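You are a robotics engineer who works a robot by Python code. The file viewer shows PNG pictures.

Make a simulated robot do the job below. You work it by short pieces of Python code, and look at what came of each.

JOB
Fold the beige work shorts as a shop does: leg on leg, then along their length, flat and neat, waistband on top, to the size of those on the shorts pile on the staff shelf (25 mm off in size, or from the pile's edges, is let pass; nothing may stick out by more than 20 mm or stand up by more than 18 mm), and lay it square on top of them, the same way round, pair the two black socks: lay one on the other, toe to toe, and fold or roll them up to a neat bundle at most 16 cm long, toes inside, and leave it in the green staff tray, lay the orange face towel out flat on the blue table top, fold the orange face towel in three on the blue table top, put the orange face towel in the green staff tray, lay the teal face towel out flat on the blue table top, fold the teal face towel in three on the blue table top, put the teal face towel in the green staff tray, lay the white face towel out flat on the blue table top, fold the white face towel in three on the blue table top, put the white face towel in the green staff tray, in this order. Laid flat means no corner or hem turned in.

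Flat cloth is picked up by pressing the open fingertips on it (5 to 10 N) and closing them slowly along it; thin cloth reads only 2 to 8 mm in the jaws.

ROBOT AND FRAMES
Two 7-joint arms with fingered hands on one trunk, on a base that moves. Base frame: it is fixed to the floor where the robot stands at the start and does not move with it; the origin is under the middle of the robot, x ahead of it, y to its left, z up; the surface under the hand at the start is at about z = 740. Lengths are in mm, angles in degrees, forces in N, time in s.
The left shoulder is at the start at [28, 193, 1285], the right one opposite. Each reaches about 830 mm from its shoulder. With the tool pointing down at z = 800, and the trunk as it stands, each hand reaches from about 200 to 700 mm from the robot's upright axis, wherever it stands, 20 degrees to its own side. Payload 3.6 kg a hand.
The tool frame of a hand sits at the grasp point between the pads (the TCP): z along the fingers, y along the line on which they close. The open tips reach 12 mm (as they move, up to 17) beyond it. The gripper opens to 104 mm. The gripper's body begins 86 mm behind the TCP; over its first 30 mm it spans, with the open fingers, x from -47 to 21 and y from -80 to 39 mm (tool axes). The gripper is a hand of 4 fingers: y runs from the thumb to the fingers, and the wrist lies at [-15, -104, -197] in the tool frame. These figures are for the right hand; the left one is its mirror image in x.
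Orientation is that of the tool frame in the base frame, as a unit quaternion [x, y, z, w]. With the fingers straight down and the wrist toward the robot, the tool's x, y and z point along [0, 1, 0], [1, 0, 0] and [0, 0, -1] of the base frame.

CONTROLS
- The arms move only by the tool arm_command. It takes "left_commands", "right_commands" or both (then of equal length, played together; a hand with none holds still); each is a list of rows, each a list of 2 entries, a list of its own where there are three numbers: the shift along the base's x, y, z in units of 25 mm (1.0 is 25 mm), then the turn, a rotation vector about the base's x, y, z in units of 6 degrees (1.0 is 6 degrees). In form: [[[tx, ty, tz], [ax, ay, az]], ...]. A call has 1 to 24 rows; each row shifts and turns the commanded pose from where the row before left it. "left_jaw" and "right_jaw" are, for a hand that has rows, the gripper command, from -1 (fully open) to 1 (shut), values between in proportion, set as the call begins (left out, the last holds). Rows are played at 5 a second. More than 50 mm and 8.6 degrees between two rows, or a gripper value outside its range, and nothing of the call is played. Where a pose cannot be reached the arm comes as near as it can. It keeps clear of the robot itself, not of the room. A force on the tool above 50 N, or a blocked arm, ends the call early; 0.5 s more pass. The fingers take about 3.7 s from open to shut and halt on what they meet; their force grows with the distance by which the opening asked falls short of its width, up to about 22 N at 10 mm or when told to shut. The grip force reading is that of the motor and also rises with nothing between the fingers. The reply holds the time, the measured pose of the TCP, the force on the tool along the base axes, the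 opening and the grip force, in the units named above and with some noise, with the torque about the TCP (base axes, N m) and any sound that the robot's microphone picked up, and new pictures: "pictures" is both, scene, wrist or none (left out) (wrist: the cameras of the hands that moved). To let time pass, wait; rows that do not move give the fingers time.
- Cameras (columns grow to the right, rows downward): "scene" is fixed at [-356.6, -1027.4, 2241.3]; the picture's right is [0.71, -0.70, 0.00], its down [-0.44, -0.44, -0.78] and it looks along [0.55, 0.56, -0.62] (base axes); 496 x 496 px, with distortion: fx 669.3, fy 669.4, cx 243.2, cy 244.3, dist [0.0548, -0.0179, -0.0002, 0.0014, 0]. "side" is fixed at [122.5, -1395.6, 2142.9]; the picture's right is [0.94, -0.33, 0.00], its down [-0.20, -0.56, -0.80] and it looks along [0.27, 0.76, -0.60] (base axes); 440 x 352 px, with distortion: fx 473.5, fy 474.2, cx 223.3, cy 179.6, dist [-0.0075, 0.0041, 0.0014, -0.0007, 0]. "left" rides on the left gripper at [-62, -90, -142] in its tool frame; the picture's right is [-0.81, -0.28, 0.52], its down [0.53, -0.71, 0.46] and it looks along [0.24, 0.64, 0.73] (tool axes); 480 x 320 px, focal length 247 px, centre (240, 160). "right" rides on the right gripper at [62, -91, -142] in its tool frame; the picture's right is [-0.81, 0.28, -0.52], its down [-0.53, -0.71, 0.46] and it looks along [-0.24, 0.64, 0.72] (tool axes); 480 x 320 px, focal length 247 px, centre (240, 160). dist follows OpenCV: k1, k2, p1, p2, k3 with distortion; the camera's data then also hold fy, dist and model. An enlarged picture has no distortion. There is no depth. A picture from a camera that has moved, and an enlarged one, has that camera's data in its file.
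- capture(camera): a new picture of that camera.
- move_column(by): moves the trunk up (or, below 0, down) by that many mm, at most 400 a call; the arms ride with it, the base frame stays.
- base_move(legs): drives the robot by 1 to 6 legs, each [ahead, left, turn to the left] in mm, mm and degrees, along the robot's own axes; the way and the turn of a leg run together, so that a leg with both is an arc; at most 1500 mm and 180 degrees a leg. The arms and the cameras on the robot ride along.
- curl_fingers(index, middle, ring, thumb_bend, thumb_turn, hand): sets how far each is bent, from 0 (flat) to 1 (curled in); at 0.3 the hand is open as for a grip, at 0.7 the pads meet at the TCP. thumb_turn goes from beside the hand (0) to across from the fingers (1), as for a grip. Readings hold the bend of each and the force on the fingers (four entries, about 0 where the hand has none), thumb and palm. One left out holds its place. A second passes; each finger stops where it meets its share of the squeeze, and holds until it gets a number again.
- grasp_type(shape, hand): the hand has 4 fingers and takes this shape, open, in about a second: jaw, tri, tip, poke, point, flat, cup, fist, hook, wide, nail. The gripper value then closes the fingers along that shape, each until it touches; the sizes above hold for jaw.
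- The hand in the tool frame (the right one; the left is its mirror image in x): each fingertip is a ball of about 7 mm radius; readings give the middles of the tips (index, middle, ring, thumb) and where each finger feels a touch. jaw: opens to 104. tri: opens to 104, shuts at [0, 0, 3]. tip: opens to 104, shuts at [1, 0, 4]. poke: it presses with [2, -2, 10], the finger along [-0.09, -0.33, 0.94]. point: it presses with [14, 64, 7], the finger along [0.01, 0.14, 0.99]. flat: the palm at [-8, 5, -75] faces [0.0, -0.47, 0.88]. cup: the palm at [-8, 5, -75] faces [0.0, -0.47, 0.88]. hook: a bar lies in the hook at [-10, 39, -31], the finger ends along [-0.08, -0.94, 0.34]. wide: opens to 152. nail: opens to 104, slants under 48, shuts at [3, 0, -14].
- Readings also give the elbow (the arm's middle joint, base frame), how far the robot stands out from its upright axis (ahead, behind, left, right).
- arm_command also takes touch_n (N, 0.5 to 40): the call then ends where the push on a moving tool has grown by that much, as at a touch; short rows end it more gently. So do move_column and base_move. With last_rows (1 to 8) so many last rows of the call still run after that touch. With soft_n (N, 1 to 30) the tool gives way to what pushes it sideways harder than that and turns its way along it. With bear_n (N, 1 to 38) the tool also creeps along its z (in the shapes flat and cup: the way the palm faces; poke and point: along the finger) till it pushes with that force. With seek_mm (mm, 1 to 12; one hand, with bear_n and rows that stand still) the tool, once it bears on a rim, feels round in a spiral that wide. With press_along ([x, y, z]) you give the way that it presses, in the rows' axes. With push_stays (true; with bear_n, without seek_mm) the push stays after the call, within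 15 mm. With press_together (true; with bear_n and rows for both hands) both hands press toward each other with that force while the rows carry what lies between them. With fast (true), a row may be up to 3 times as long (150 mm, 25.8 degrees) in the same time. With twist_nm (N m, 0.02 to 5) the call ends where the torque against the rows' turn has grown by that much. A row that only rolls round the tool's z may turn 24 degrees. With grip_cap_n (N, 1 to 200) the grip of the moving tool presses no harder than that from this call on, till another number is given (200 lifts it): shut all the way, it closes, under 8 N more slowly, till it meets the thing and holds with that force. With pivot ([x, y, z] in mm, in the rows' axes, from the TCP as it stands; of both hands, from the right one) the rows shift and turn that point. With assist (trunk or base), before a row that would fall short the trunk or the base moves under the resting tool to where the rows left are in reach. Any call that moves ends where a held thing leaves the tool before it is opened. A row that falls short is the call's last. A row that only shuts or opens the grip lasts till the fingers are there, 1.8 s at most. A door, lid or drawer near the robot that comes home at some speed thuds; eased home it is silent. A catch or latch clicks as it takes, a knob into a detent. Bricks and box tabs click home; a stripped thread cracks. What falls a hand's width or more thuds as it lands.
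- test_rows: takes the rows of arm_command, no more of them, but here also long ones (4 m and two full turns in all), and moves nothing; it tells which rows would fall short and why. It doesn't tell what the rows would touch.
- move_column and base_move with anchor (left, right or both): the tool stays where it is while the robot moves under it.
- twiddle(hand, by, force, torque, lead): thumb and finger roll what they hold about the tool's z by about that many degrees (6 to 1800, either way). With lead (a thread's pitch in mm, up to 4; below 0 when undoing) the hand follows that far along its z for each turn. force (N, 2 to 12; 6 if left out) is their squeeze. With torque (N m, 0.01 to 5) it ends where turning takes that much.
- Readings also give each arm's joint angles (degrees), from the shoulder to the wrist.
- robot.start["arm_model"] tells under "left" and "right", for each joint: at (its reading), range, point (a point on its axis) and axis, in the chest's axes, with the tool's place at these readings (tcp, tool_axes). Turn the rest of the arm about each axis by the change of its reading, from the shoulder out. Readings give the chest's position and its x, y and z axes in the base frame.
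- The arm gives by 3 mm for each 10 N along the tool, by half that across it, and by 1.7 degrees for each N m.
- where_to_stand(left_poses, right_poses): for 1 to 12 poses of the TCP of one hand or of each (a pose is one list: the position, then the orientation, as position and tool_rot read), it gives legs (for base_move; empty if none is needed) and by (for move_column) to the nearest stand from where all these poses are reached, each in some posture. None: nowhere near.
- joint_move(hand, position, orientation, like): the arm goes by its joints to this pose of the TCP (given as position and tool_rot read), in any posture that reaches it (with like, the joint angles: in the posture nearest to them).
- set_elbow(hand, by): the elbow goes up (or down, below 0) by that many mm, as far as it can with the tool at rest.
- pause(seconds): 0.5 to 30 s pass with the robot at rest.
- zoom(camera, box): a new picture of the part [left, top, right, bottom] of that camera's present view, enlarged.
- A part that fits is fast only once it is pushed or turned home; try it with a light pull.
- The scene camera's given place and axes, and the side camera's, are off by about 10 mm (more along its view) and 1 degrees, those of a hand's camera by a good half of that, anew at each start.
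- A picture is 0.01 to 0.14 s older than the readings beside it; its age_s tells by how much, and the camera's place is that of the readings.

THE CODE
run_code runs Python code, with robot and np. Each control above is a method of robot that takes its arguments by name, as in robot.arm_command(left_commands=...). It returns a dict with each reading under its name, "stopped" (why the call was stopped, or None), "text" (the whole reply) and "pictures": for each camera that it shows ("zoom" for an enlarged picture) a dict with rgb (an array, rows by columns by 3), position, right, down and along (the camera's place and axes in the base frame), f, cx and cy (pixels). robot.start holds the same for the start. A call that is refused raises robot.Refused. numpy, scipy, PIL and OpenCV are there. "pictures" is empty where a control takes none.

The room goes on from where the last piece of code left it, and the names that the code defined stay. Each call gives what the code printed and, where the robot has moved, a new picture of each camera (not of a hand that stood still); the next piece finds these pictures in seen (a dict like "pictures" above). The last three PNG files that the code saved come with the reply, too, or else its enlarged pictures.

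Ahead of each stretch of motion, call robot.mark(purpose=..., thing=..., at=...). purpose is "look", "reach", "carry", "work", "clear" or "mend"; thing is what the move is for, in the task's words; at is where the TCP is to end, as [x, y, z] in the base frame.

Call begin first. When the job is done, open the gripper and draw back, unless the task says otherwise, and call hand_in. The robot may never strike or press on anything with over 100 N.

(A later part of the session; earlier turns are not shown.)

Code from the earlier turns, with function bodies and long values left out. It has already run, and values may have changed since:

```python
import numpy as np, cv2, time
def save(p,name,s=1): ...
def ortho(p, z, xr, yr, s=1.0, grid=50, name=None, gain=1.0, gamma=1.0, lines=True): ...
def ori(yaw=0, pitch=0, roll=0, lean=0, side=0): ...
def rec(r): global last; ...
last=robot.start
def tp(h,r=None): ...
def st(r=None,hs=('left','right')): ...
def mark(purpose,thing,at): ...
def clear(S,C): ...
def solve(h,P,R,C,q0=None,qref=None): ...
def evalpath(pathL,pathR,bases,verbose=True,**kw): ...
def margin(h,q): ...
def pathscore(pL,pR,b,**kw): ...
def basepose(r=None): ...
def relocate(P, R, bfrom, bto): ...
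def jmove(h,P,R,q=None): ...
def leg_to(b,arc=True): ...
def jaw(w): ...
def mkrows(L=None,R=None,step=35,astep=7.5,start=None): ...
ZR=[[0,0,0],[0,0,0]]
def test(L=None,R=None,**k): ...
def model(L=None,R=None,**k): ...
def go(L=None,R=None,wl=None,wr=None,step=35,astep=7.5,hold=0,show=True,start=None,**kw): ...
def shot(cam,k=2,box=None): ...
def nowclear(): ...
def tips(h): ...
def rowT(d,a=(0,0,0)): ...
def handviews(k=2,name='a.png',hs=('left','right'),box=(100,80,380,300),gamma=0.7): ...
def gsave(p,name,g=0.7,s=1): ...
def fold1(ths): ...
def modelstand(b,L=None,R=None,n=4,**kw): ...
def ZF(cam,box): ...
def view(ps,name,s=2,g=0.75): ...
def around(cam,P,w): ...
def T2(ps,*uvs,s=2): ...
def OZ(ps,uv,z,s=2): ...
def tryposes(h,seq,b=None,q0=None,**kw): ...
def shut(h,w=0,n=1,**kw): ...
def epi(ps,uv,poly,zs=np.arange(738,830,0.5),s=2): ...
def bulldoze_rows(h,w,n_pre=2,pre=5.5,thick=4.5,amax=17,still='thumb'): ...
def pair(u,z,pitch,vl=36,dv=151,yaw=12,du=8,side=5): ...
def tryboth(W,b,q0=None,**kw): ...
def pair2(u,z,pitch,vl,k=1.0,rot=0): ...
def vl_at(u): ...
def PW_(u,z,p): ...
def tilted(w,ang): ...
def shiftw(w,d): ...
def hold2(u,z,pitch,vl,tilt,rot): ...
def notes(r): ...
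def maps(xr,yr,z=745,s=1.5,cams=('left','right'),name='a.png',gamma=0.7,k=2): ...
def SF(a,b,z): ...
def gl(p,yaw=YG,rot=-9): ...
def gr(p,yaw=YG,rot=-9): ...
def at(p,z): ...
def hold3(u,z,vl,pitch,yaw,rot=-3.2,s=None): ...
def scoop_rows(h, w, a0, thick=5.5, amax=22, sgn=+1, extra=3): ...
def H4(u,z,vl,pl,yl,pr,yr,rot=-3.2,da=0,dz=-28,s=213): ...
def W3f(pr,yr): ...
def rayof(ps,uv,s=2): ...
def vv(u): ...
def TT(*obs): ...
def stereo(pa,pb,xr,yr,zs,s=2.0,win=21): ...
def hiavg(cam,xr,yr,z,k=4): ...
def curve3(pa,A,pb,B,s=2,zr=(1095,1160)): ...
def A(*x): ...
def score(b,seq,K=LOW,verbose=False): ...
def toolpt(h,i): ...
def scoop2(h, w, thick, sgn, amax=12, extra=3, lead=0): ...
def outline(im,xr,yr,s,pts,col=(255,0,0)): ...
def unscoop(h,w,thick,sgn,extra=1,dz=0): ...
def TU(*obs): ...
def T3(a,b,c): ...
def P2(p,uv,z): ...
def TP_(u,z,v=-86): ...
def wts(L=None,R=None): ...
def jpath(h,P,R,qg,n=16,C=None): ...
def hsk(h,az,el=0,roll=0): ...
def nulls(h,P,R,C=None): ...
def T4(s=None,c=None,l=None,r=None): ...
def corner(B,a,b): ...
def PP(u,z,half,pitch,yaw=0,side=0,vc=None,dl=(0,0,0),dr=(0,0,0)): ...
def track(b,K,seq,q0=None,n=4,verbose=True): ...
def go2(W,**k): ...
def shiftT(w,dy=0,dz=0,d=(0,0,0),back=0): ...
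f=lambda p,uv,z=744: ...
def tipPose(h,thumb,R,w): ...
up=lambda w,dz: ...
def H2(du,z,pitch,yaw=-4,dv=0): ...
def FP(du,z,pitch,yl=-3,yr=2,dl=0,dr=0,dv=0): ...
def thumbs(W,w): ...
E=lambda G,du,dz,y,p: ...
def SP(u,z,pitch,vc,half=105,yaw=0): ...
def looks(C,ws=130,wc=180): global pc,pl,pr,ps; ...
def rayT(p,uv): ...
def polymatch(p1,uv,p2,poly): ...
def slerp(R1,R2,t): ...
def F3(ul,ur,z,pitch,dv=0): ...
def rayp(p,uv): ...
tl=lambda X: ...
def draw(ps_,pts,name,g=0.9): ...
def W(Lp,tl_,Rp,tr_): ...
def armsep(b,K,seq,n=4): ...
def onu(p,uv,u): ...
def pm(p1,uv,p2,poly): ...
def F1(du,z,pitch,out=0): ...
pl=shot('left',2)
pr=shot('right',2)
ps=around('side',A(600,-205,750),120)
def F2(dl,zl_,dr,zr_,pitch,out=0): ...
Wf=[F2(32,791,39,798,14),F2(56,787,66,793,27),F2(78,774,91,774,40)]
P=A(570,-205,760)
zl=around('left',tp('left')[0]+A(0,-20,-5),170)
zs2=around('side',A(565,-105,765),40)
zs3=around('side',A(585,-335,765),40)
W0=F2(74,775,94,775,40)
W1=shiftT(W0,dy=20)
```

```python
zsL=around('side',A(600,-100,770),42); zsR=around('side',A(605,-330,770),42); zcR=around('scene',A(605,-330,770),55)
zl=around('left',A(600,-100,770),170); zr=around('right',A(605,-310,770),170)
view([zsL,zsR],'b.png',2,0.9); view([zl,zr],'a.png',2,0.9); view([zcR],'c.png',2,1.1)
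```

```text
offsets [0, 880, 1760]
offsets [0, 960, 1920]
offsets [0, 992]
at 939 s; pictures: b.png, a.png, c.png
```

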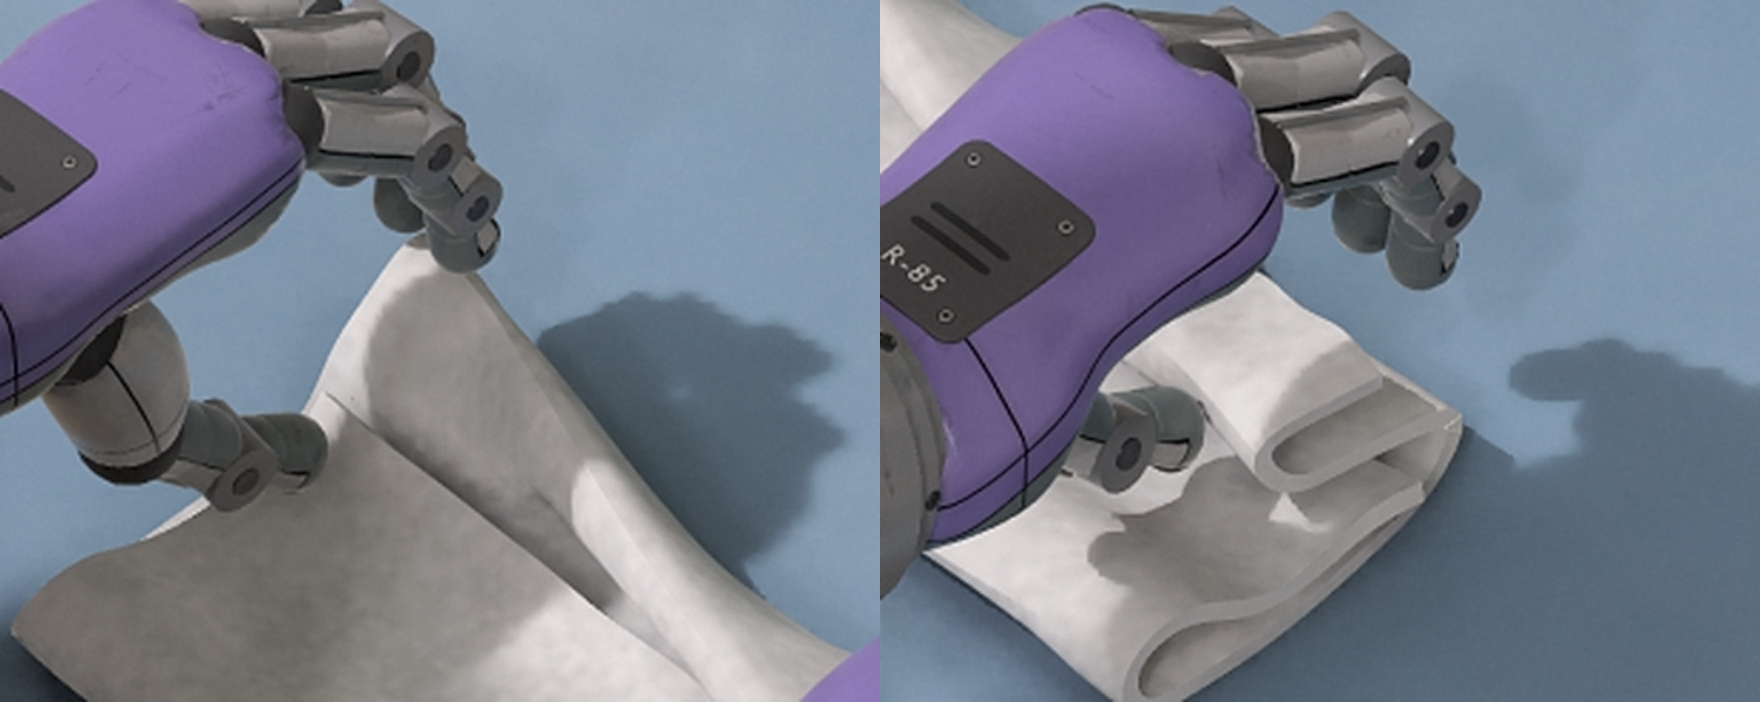

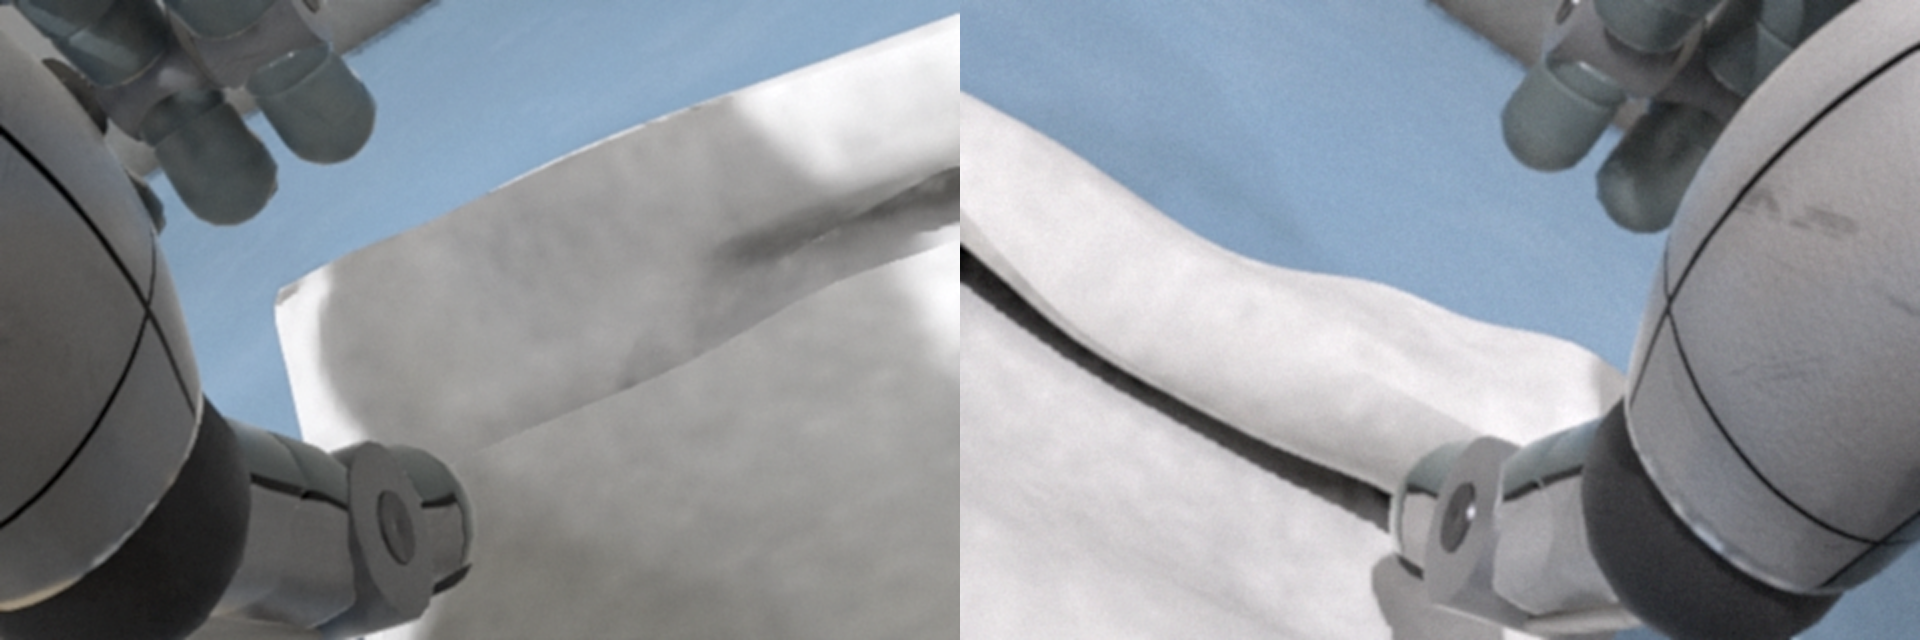

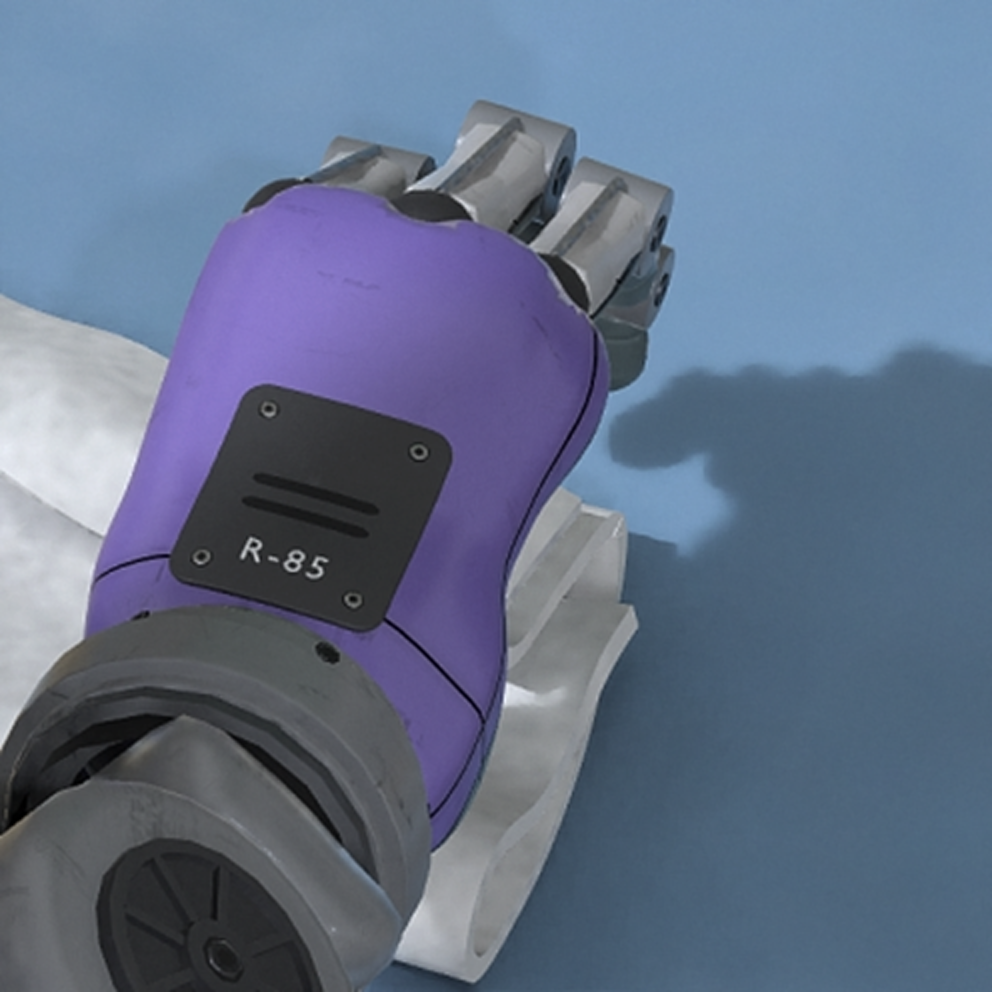

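```python
R1=ori(7,pitch=10)
GL=tipPose('left',(487,-117,750),R1,35); GR=tipPose('right',(516,-334,750),R1,35)
mark('mend','white face towel',GL[0])
Wm=[((A(560,-100,806),ori(7,pitch=32)),(A(574,-322,806),ori(7,pitch=32))),((GL[0]+A(0,0,36),ori(7,pitch=14)),(GR[0]+A(0,0,36),ori(7,pitch=14)))]
r=go2(Wm,wl=35,wr=35,step=[14,16],astep=5.5)
looks(P,120,170)
save(np.hstack([ortho(ps,752,(460,680),(-400,-40),2,50),ortho(pl,752,(460,680),(-260,-40),2,50),ortho(pr,752,(460,680),(-400,-200),2,50)]),'c.png')
```

```text
t 940.8 stopped None | base [  58.2 -202.4] -0.2 chest [ 103.6 -200.8 1209.1] bow 25.3 [-432.0, 104.0]
  left [ 510.6 -114.6  792.9] y [0.96, 0.12, 0.24] z [0.24, 0.03, -0.97] F [0.3 0.3 0. ] w 36.3 gf 0.1 ff [0.0, 0.0, 0.0, 0.1, 0.0, 0.1] 
     el [168.5  92.8 908. ] q [30.3, 22.5, -42.8, 118.6, -21.4, -76.0, 56.1]
  right [ 539.5 -331.3  792. ] y [0.96, 0.12, 0.24] z [0.24, 0.03, -0.97] F [0.6 0.  0. ] w 33.8 gf 0.1 ff [0.1, 0.0, 0.1, 0.0, 0.0, 0.1] 
     el [ 170.6 -546.8  932. ] q [30.5, 32.4, -33.6, 116.6, -0.6, -59.0, 40.8]
offsets [0, 880, 1872]
offsets [0, 960, 1920]
at 941 s; pictures: scene, right, left, side, b.png, a.png, c.png
```

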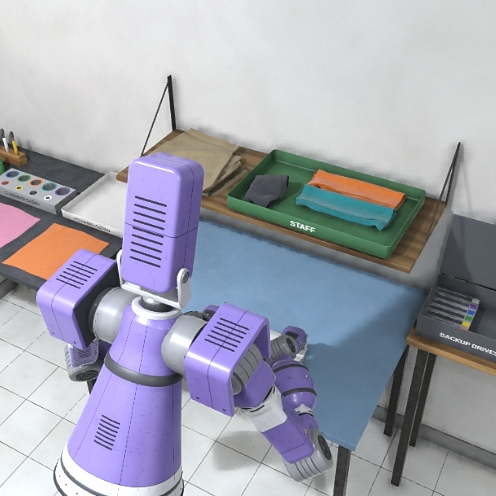

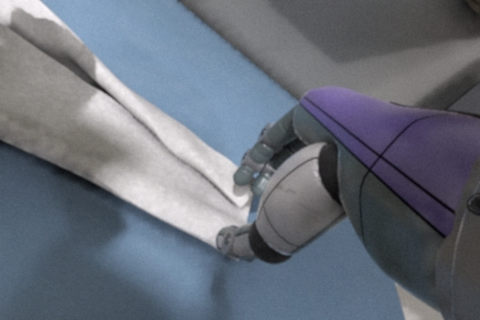

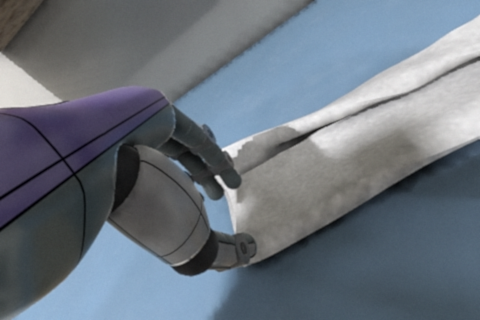

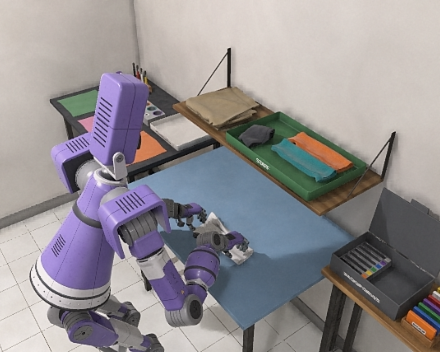

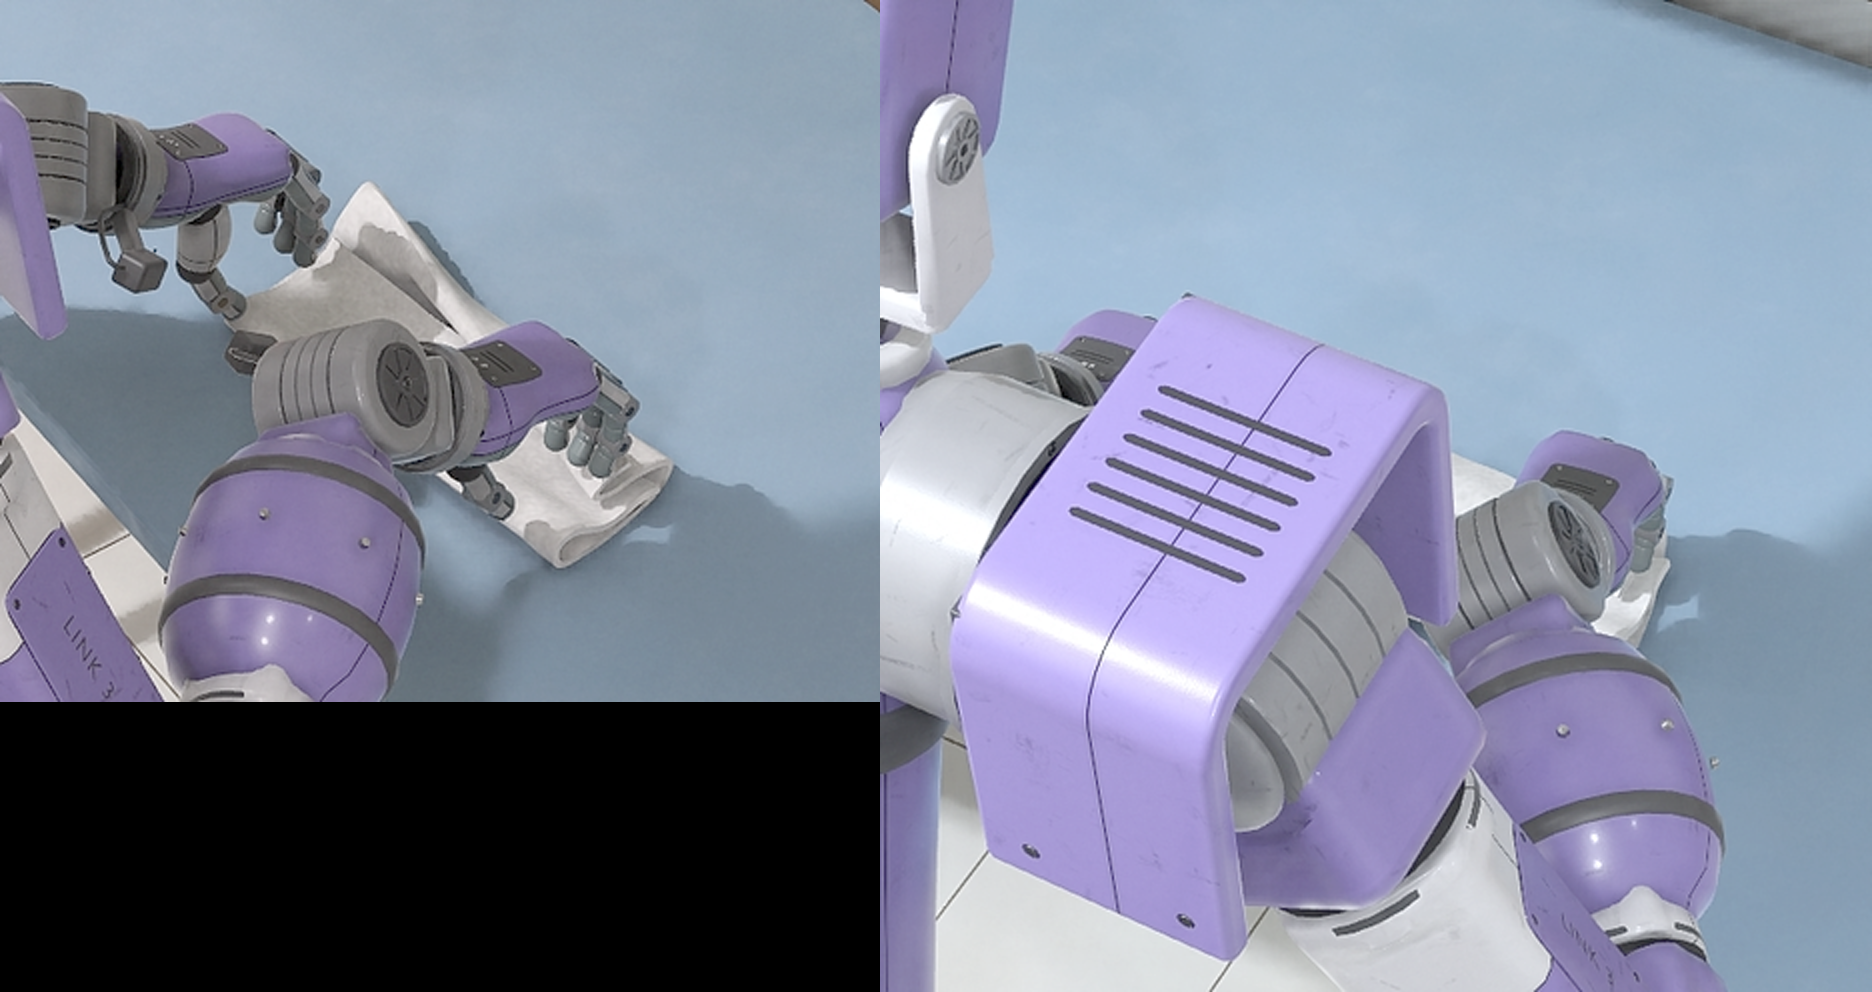

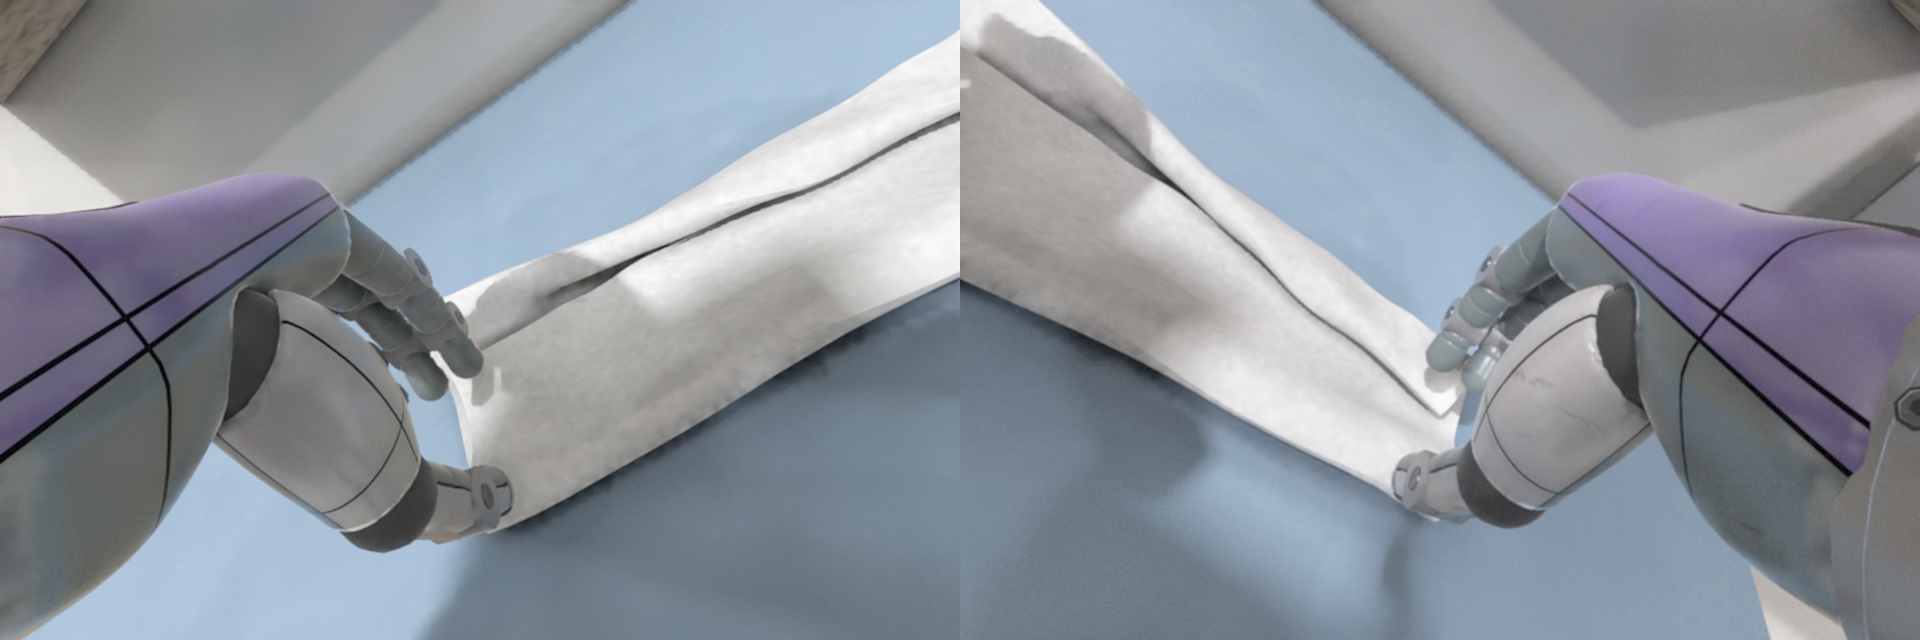

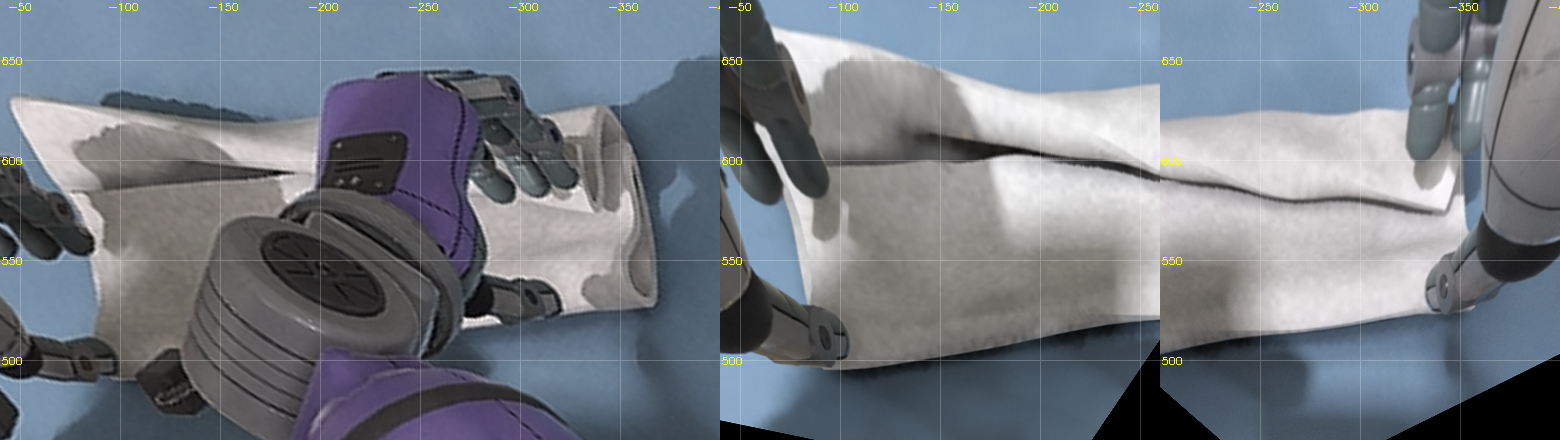

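```python
R1=ori(7,pitch=6.5)
GL=tipPose('left',(482,-118,750),R1,33); GR=tipPose('right',(511,-333,750),R1,33)
mark('reach','white face towel',GL[0])
r=go2([(up(GL,22),up(GR,22)),(up(GL,3),up(GR,3))],wl=33,wr=33,step=[9,7],astep=5,show=False)
r=rec(robot.arm_command(left_commands=[ZR]*5,right_commands=[ZR]*5,bear_n=5)); st()
print(np.round(tips('left'),1),np.round(tips('right'),1))
zl=around('left',tp('left')[0],200); zr=around('right',tp('right')[0],200); view([zl,zr],'a.png',2,0.7)
view([around('side',tp('right')[0],45)],'b.png',2,0.8)
```

```text
t 943.6 stopped None | base [  58.2 -202.4] -0.2 chest [ 102.7 -200.9 1209.1] bow 25.3 [-432.0, 104.0]
  left [ 505.8 -114.9  755.4] y [0.99, 0.12, 0.12] z [0.12, 0.02, -0.99] F [-0.9  0.5  6. ] w 31.0 gf 0.0 ff [0.0, 0.0, 0.1, 0.0, 4.5, 0.0] 
     el [176.5  88.2 908. ] q [31.7, 21.7, -42.4, 112.5, -14.8, -75.7, 55.1]
  right [ 535.6 -329.5  754.7] y [0.99, 0.12, 0.12] z [0.12, 0.02, -0.99] F [-0.4 -0.8  6.7] w 31.0 gf 0.1 ff [0.0, 0.1, 0.0, 0.0, 4.5, 0.0] 
     el [ 181.4 -535.4  928. ] q [32.8, 30.2, -35.3, 109.9, 3.3, -60.8, 38.7]
[[ 530.7 -117.7  754.6]
 [ 527.8 -101.2  754.5]
 [ 525.6  -84.7  758.2]
 [ 482.3 -117.8  749.9]] [[ 558.1 -321.2  751.8]
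 [ 560.5 -337.7  752.9]
 [ 562.3 -354.6  758.1]
 [ 511.8 -333.1  748.6]]
offsets [0, 960, 1920]
offsets [0, 880]
at 944 s; pictures: scene, right, left, side, a.png, b.png
```

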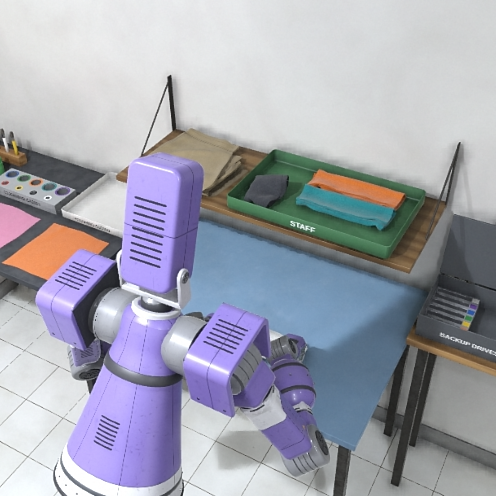

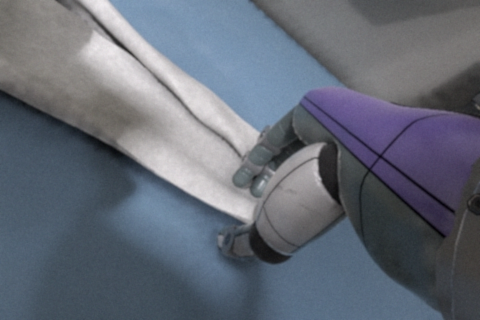

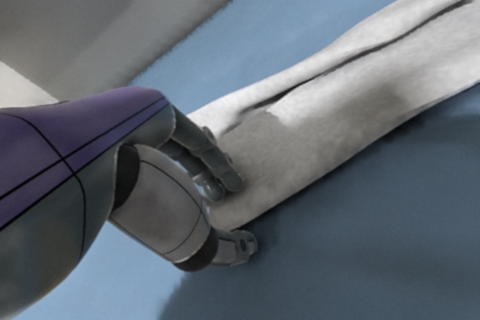

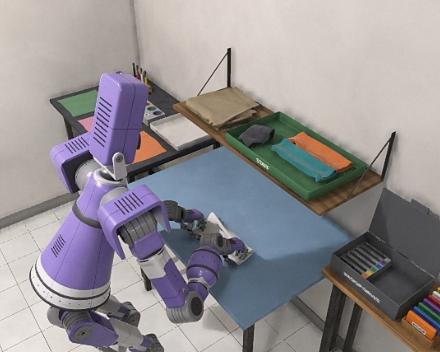

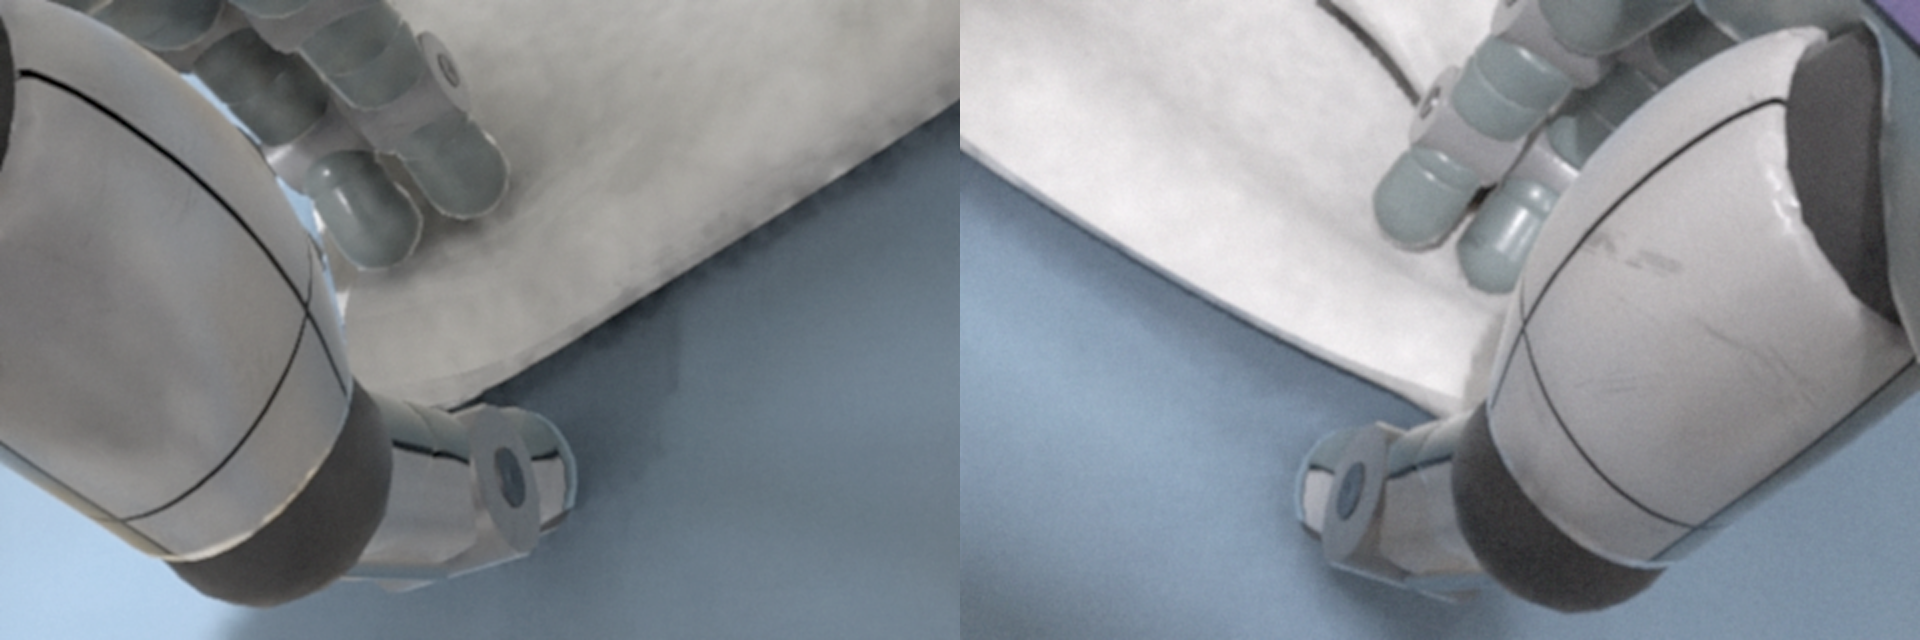

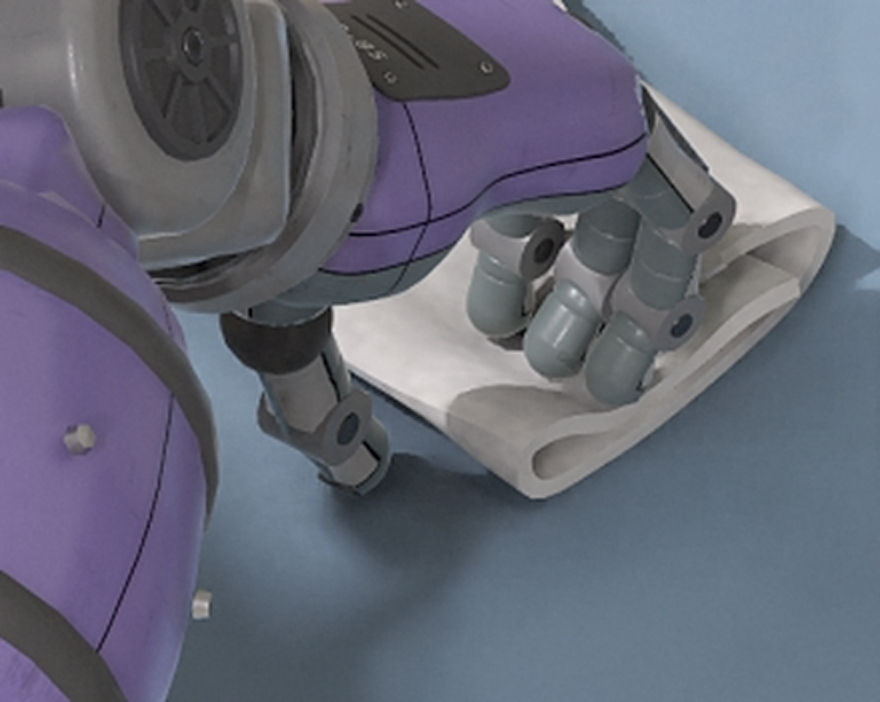

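```python
r=rec(robot.arm_command(left_commands=scoop2('left',33,4.5,+1,amax=17),right_commands=scoop2('right',33,4.5,+1,amax=17),left_jaw=1,right_jaw=1,bear_n=5))
pL,pR=tp('left')[0],tp('right')[0]; print(pL,pR,np.linalg.norm(pL-pR)); HF=np.linalg.norm(pL-pR)/2; vc=(pL[1]+pR[1])/2
mark('work','white face towel',(560,-205+HF,930))
W1=((pL+A(2,0,22),ori(7,pitch=20)),(pR+A(2,0,22),ori(7,pitch=20)))
r=go2([W1],step=8,show=False)
print(last['left_grip_force'],last['right_grip_force'])
if min(last['left_grip_force'],last['right_grip_force'])>15:
    W2=((pL+A(22,5,85),ori(4,pitch=25)),(pR+A(12,4,85),ori(4,pitch=25)))
    r=go2([W2,SP(572,935,25,-210,half=HF+1)],step=[18,24],hold=3)
looks(A(570,-210,840),120,170)
```

```text
[ 522.3 -113.2  756.5] [ 550.6 -327.7  756.6] 216.36938323154683
22.2 21.2
t 949.6 stopped None | base [  58.2 -202.4] -0.2 chest [ 103.8 -200.8 1208.6] bow 25.4 [-432.0, 104.0]
  left [ 572.2 -101.6  935.1] y [0.9, -0.0, 0.43] z [0.43, -0.01, -0.9] F [ 0.5  0.5 -0.1] w 0.0 gf 22.0 ff [0.0, 0.0, 0.0, 0.0, 0.0, 0.0] 
     el [234.3 116.6 936. ] q [43.8, 26.8, -37.1, 129.1, -9.0, -79.6, 45.4]
  right [ 572.4 -319.4  934.2] y [0.91, 0.0, 0.42] z [0.42, -0.0, -0.91] F [0.8 0.9 0.6] w 0.0 gf 21.7 ff [0.0, 0.0, 0.0, 0.1, 0.1, 0.1] 
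     el [ 213.5 -505.6  922. ] q [38.7, 23.7, -29.2, 129.8, -7.9, -77.6, 37.9]
offsets [0, 880, 1872]
offsets [0, 960, 1920]
at 950 s; pictures: scene, right, left, side, b.png, a.png
```

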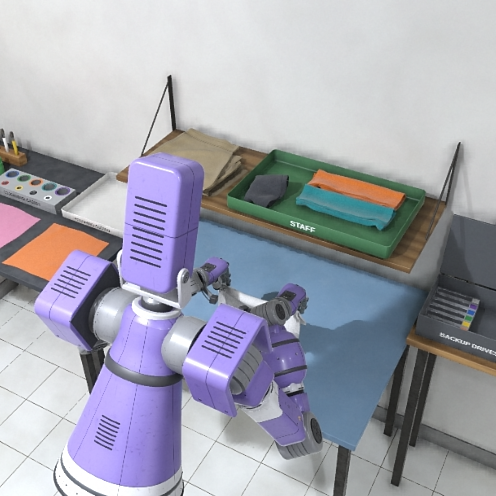

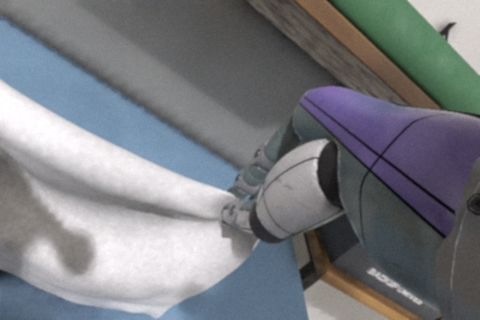

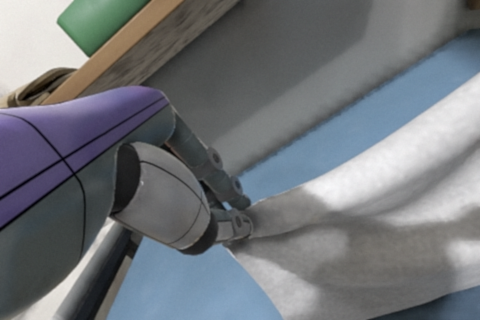

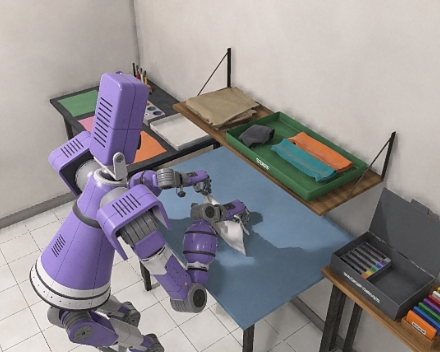

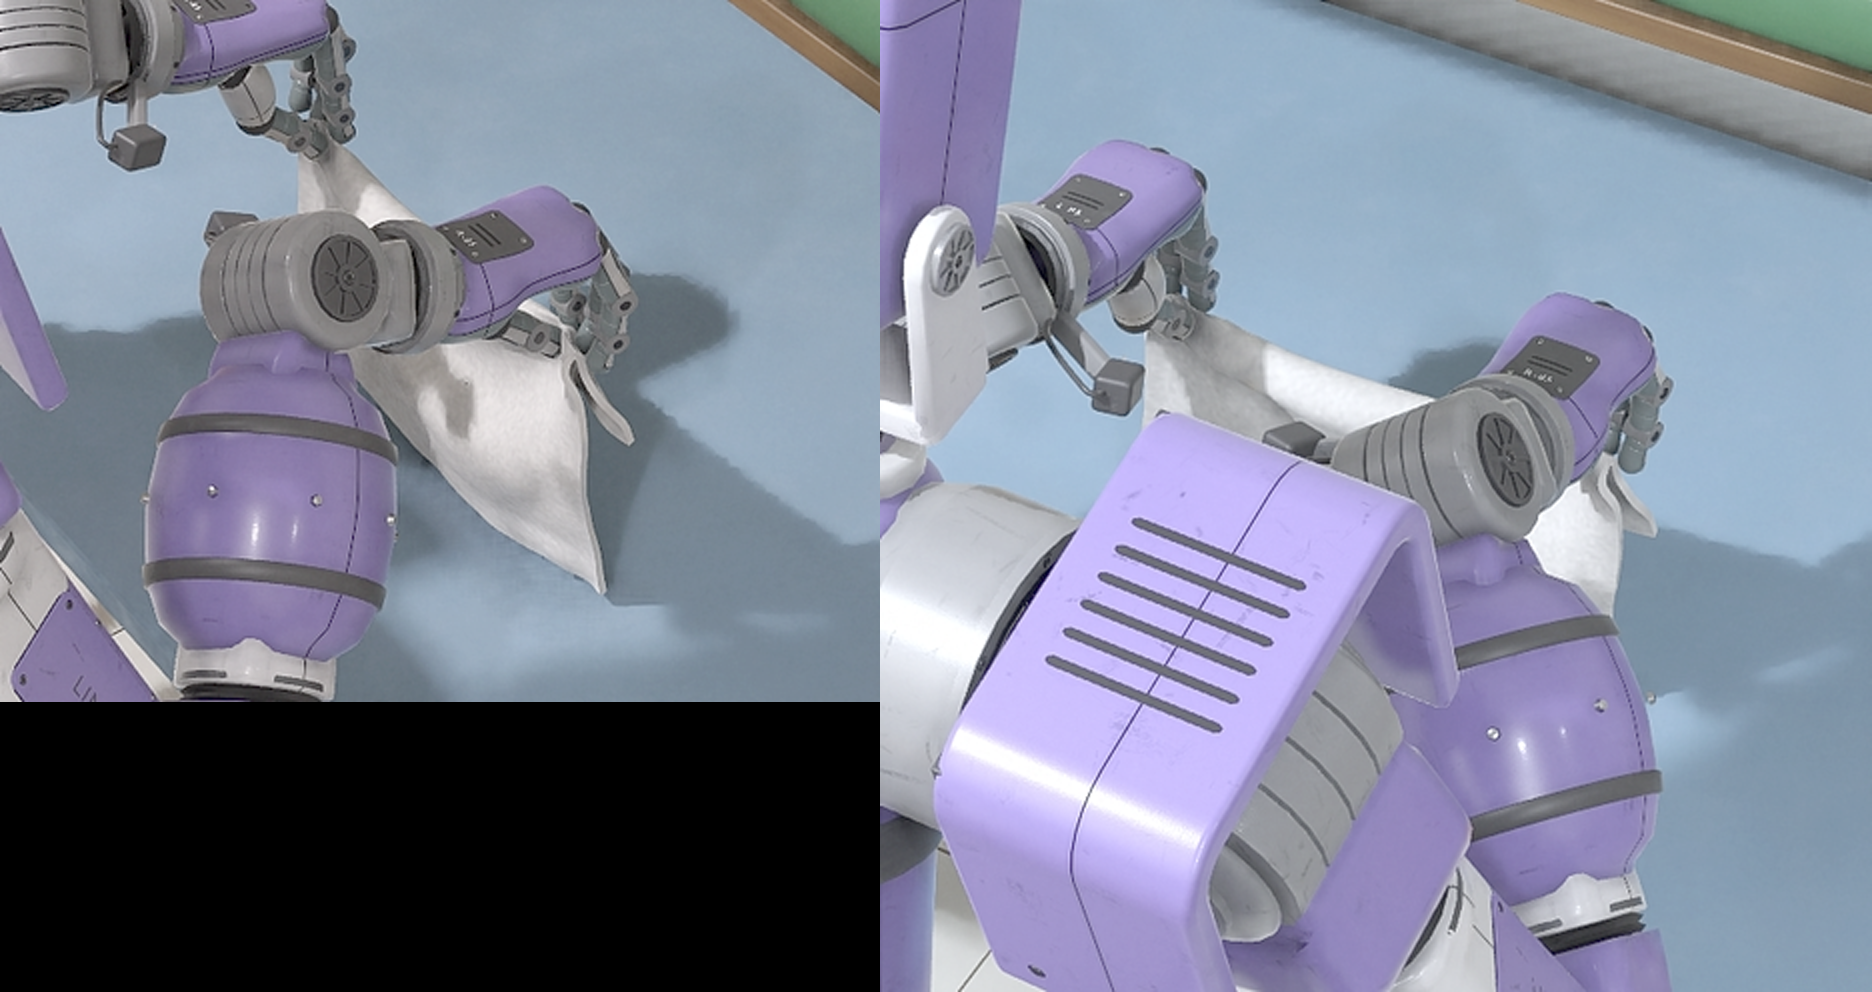

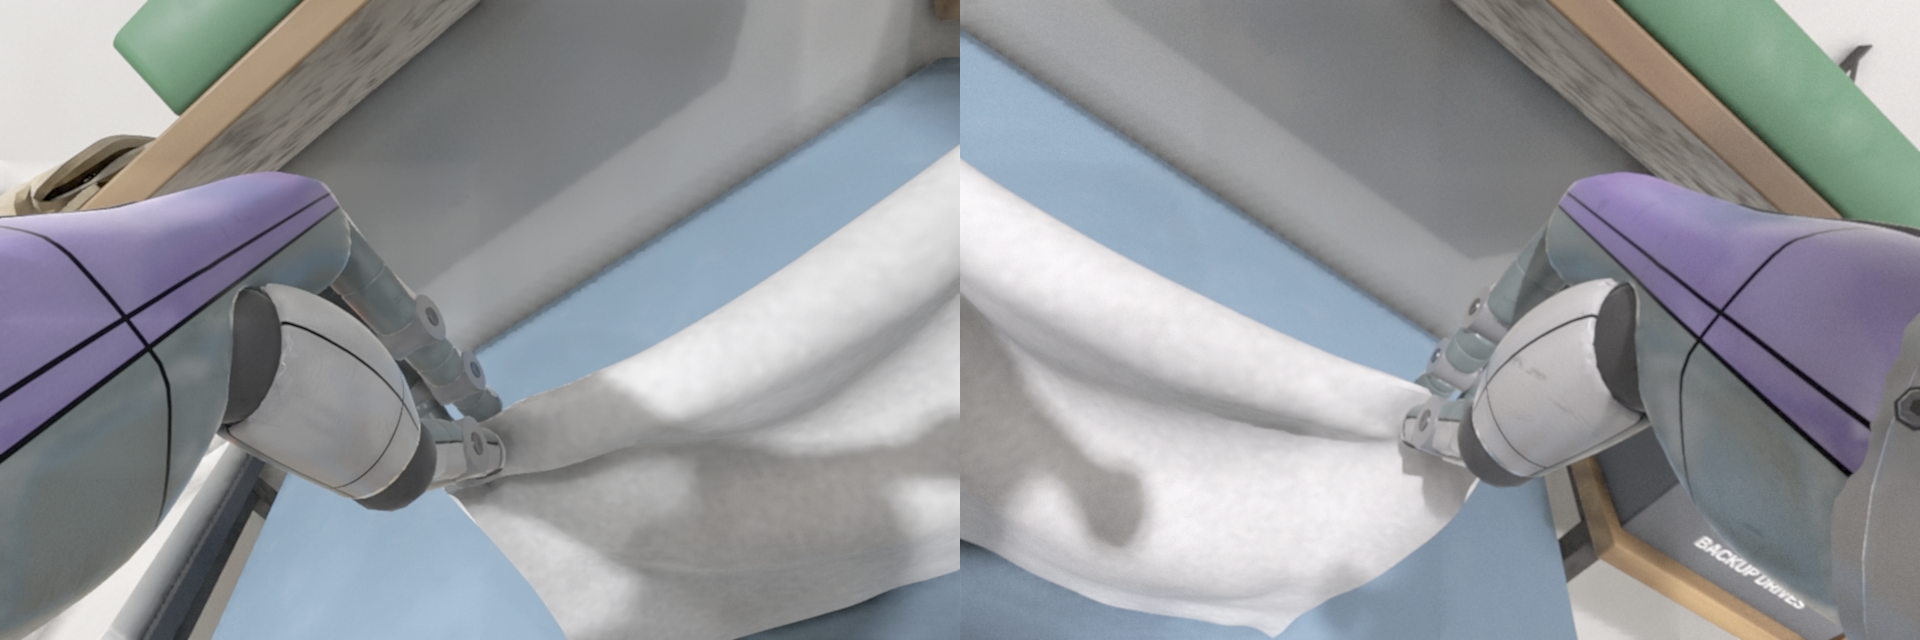

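```python
print('C corner R',T4(s=(603,595),r=(315,637)),'A corner R',T4(s=(632,443),c=(772,533)))
zsR=around('side',A(585,-335,850),70); zcR=around('scene',A(585,-335,880),60); zs3=around('side',A(585,-260,760),60)
view([zsR,zs3],'b.png',2,0.8); view([zcR],'a.png',2,0.9)
```

```text
C corner R (array([ 585.2, -340.2,  745.6]), array([0.3, 0.3])) A corner R (array([ 594.4, -349.1,  862.9]), array([0.2, 0.2]))
offsets [0, 880, 1760]
offsets [0, 992]
at 950 s; pictures: b.png, a.png
```

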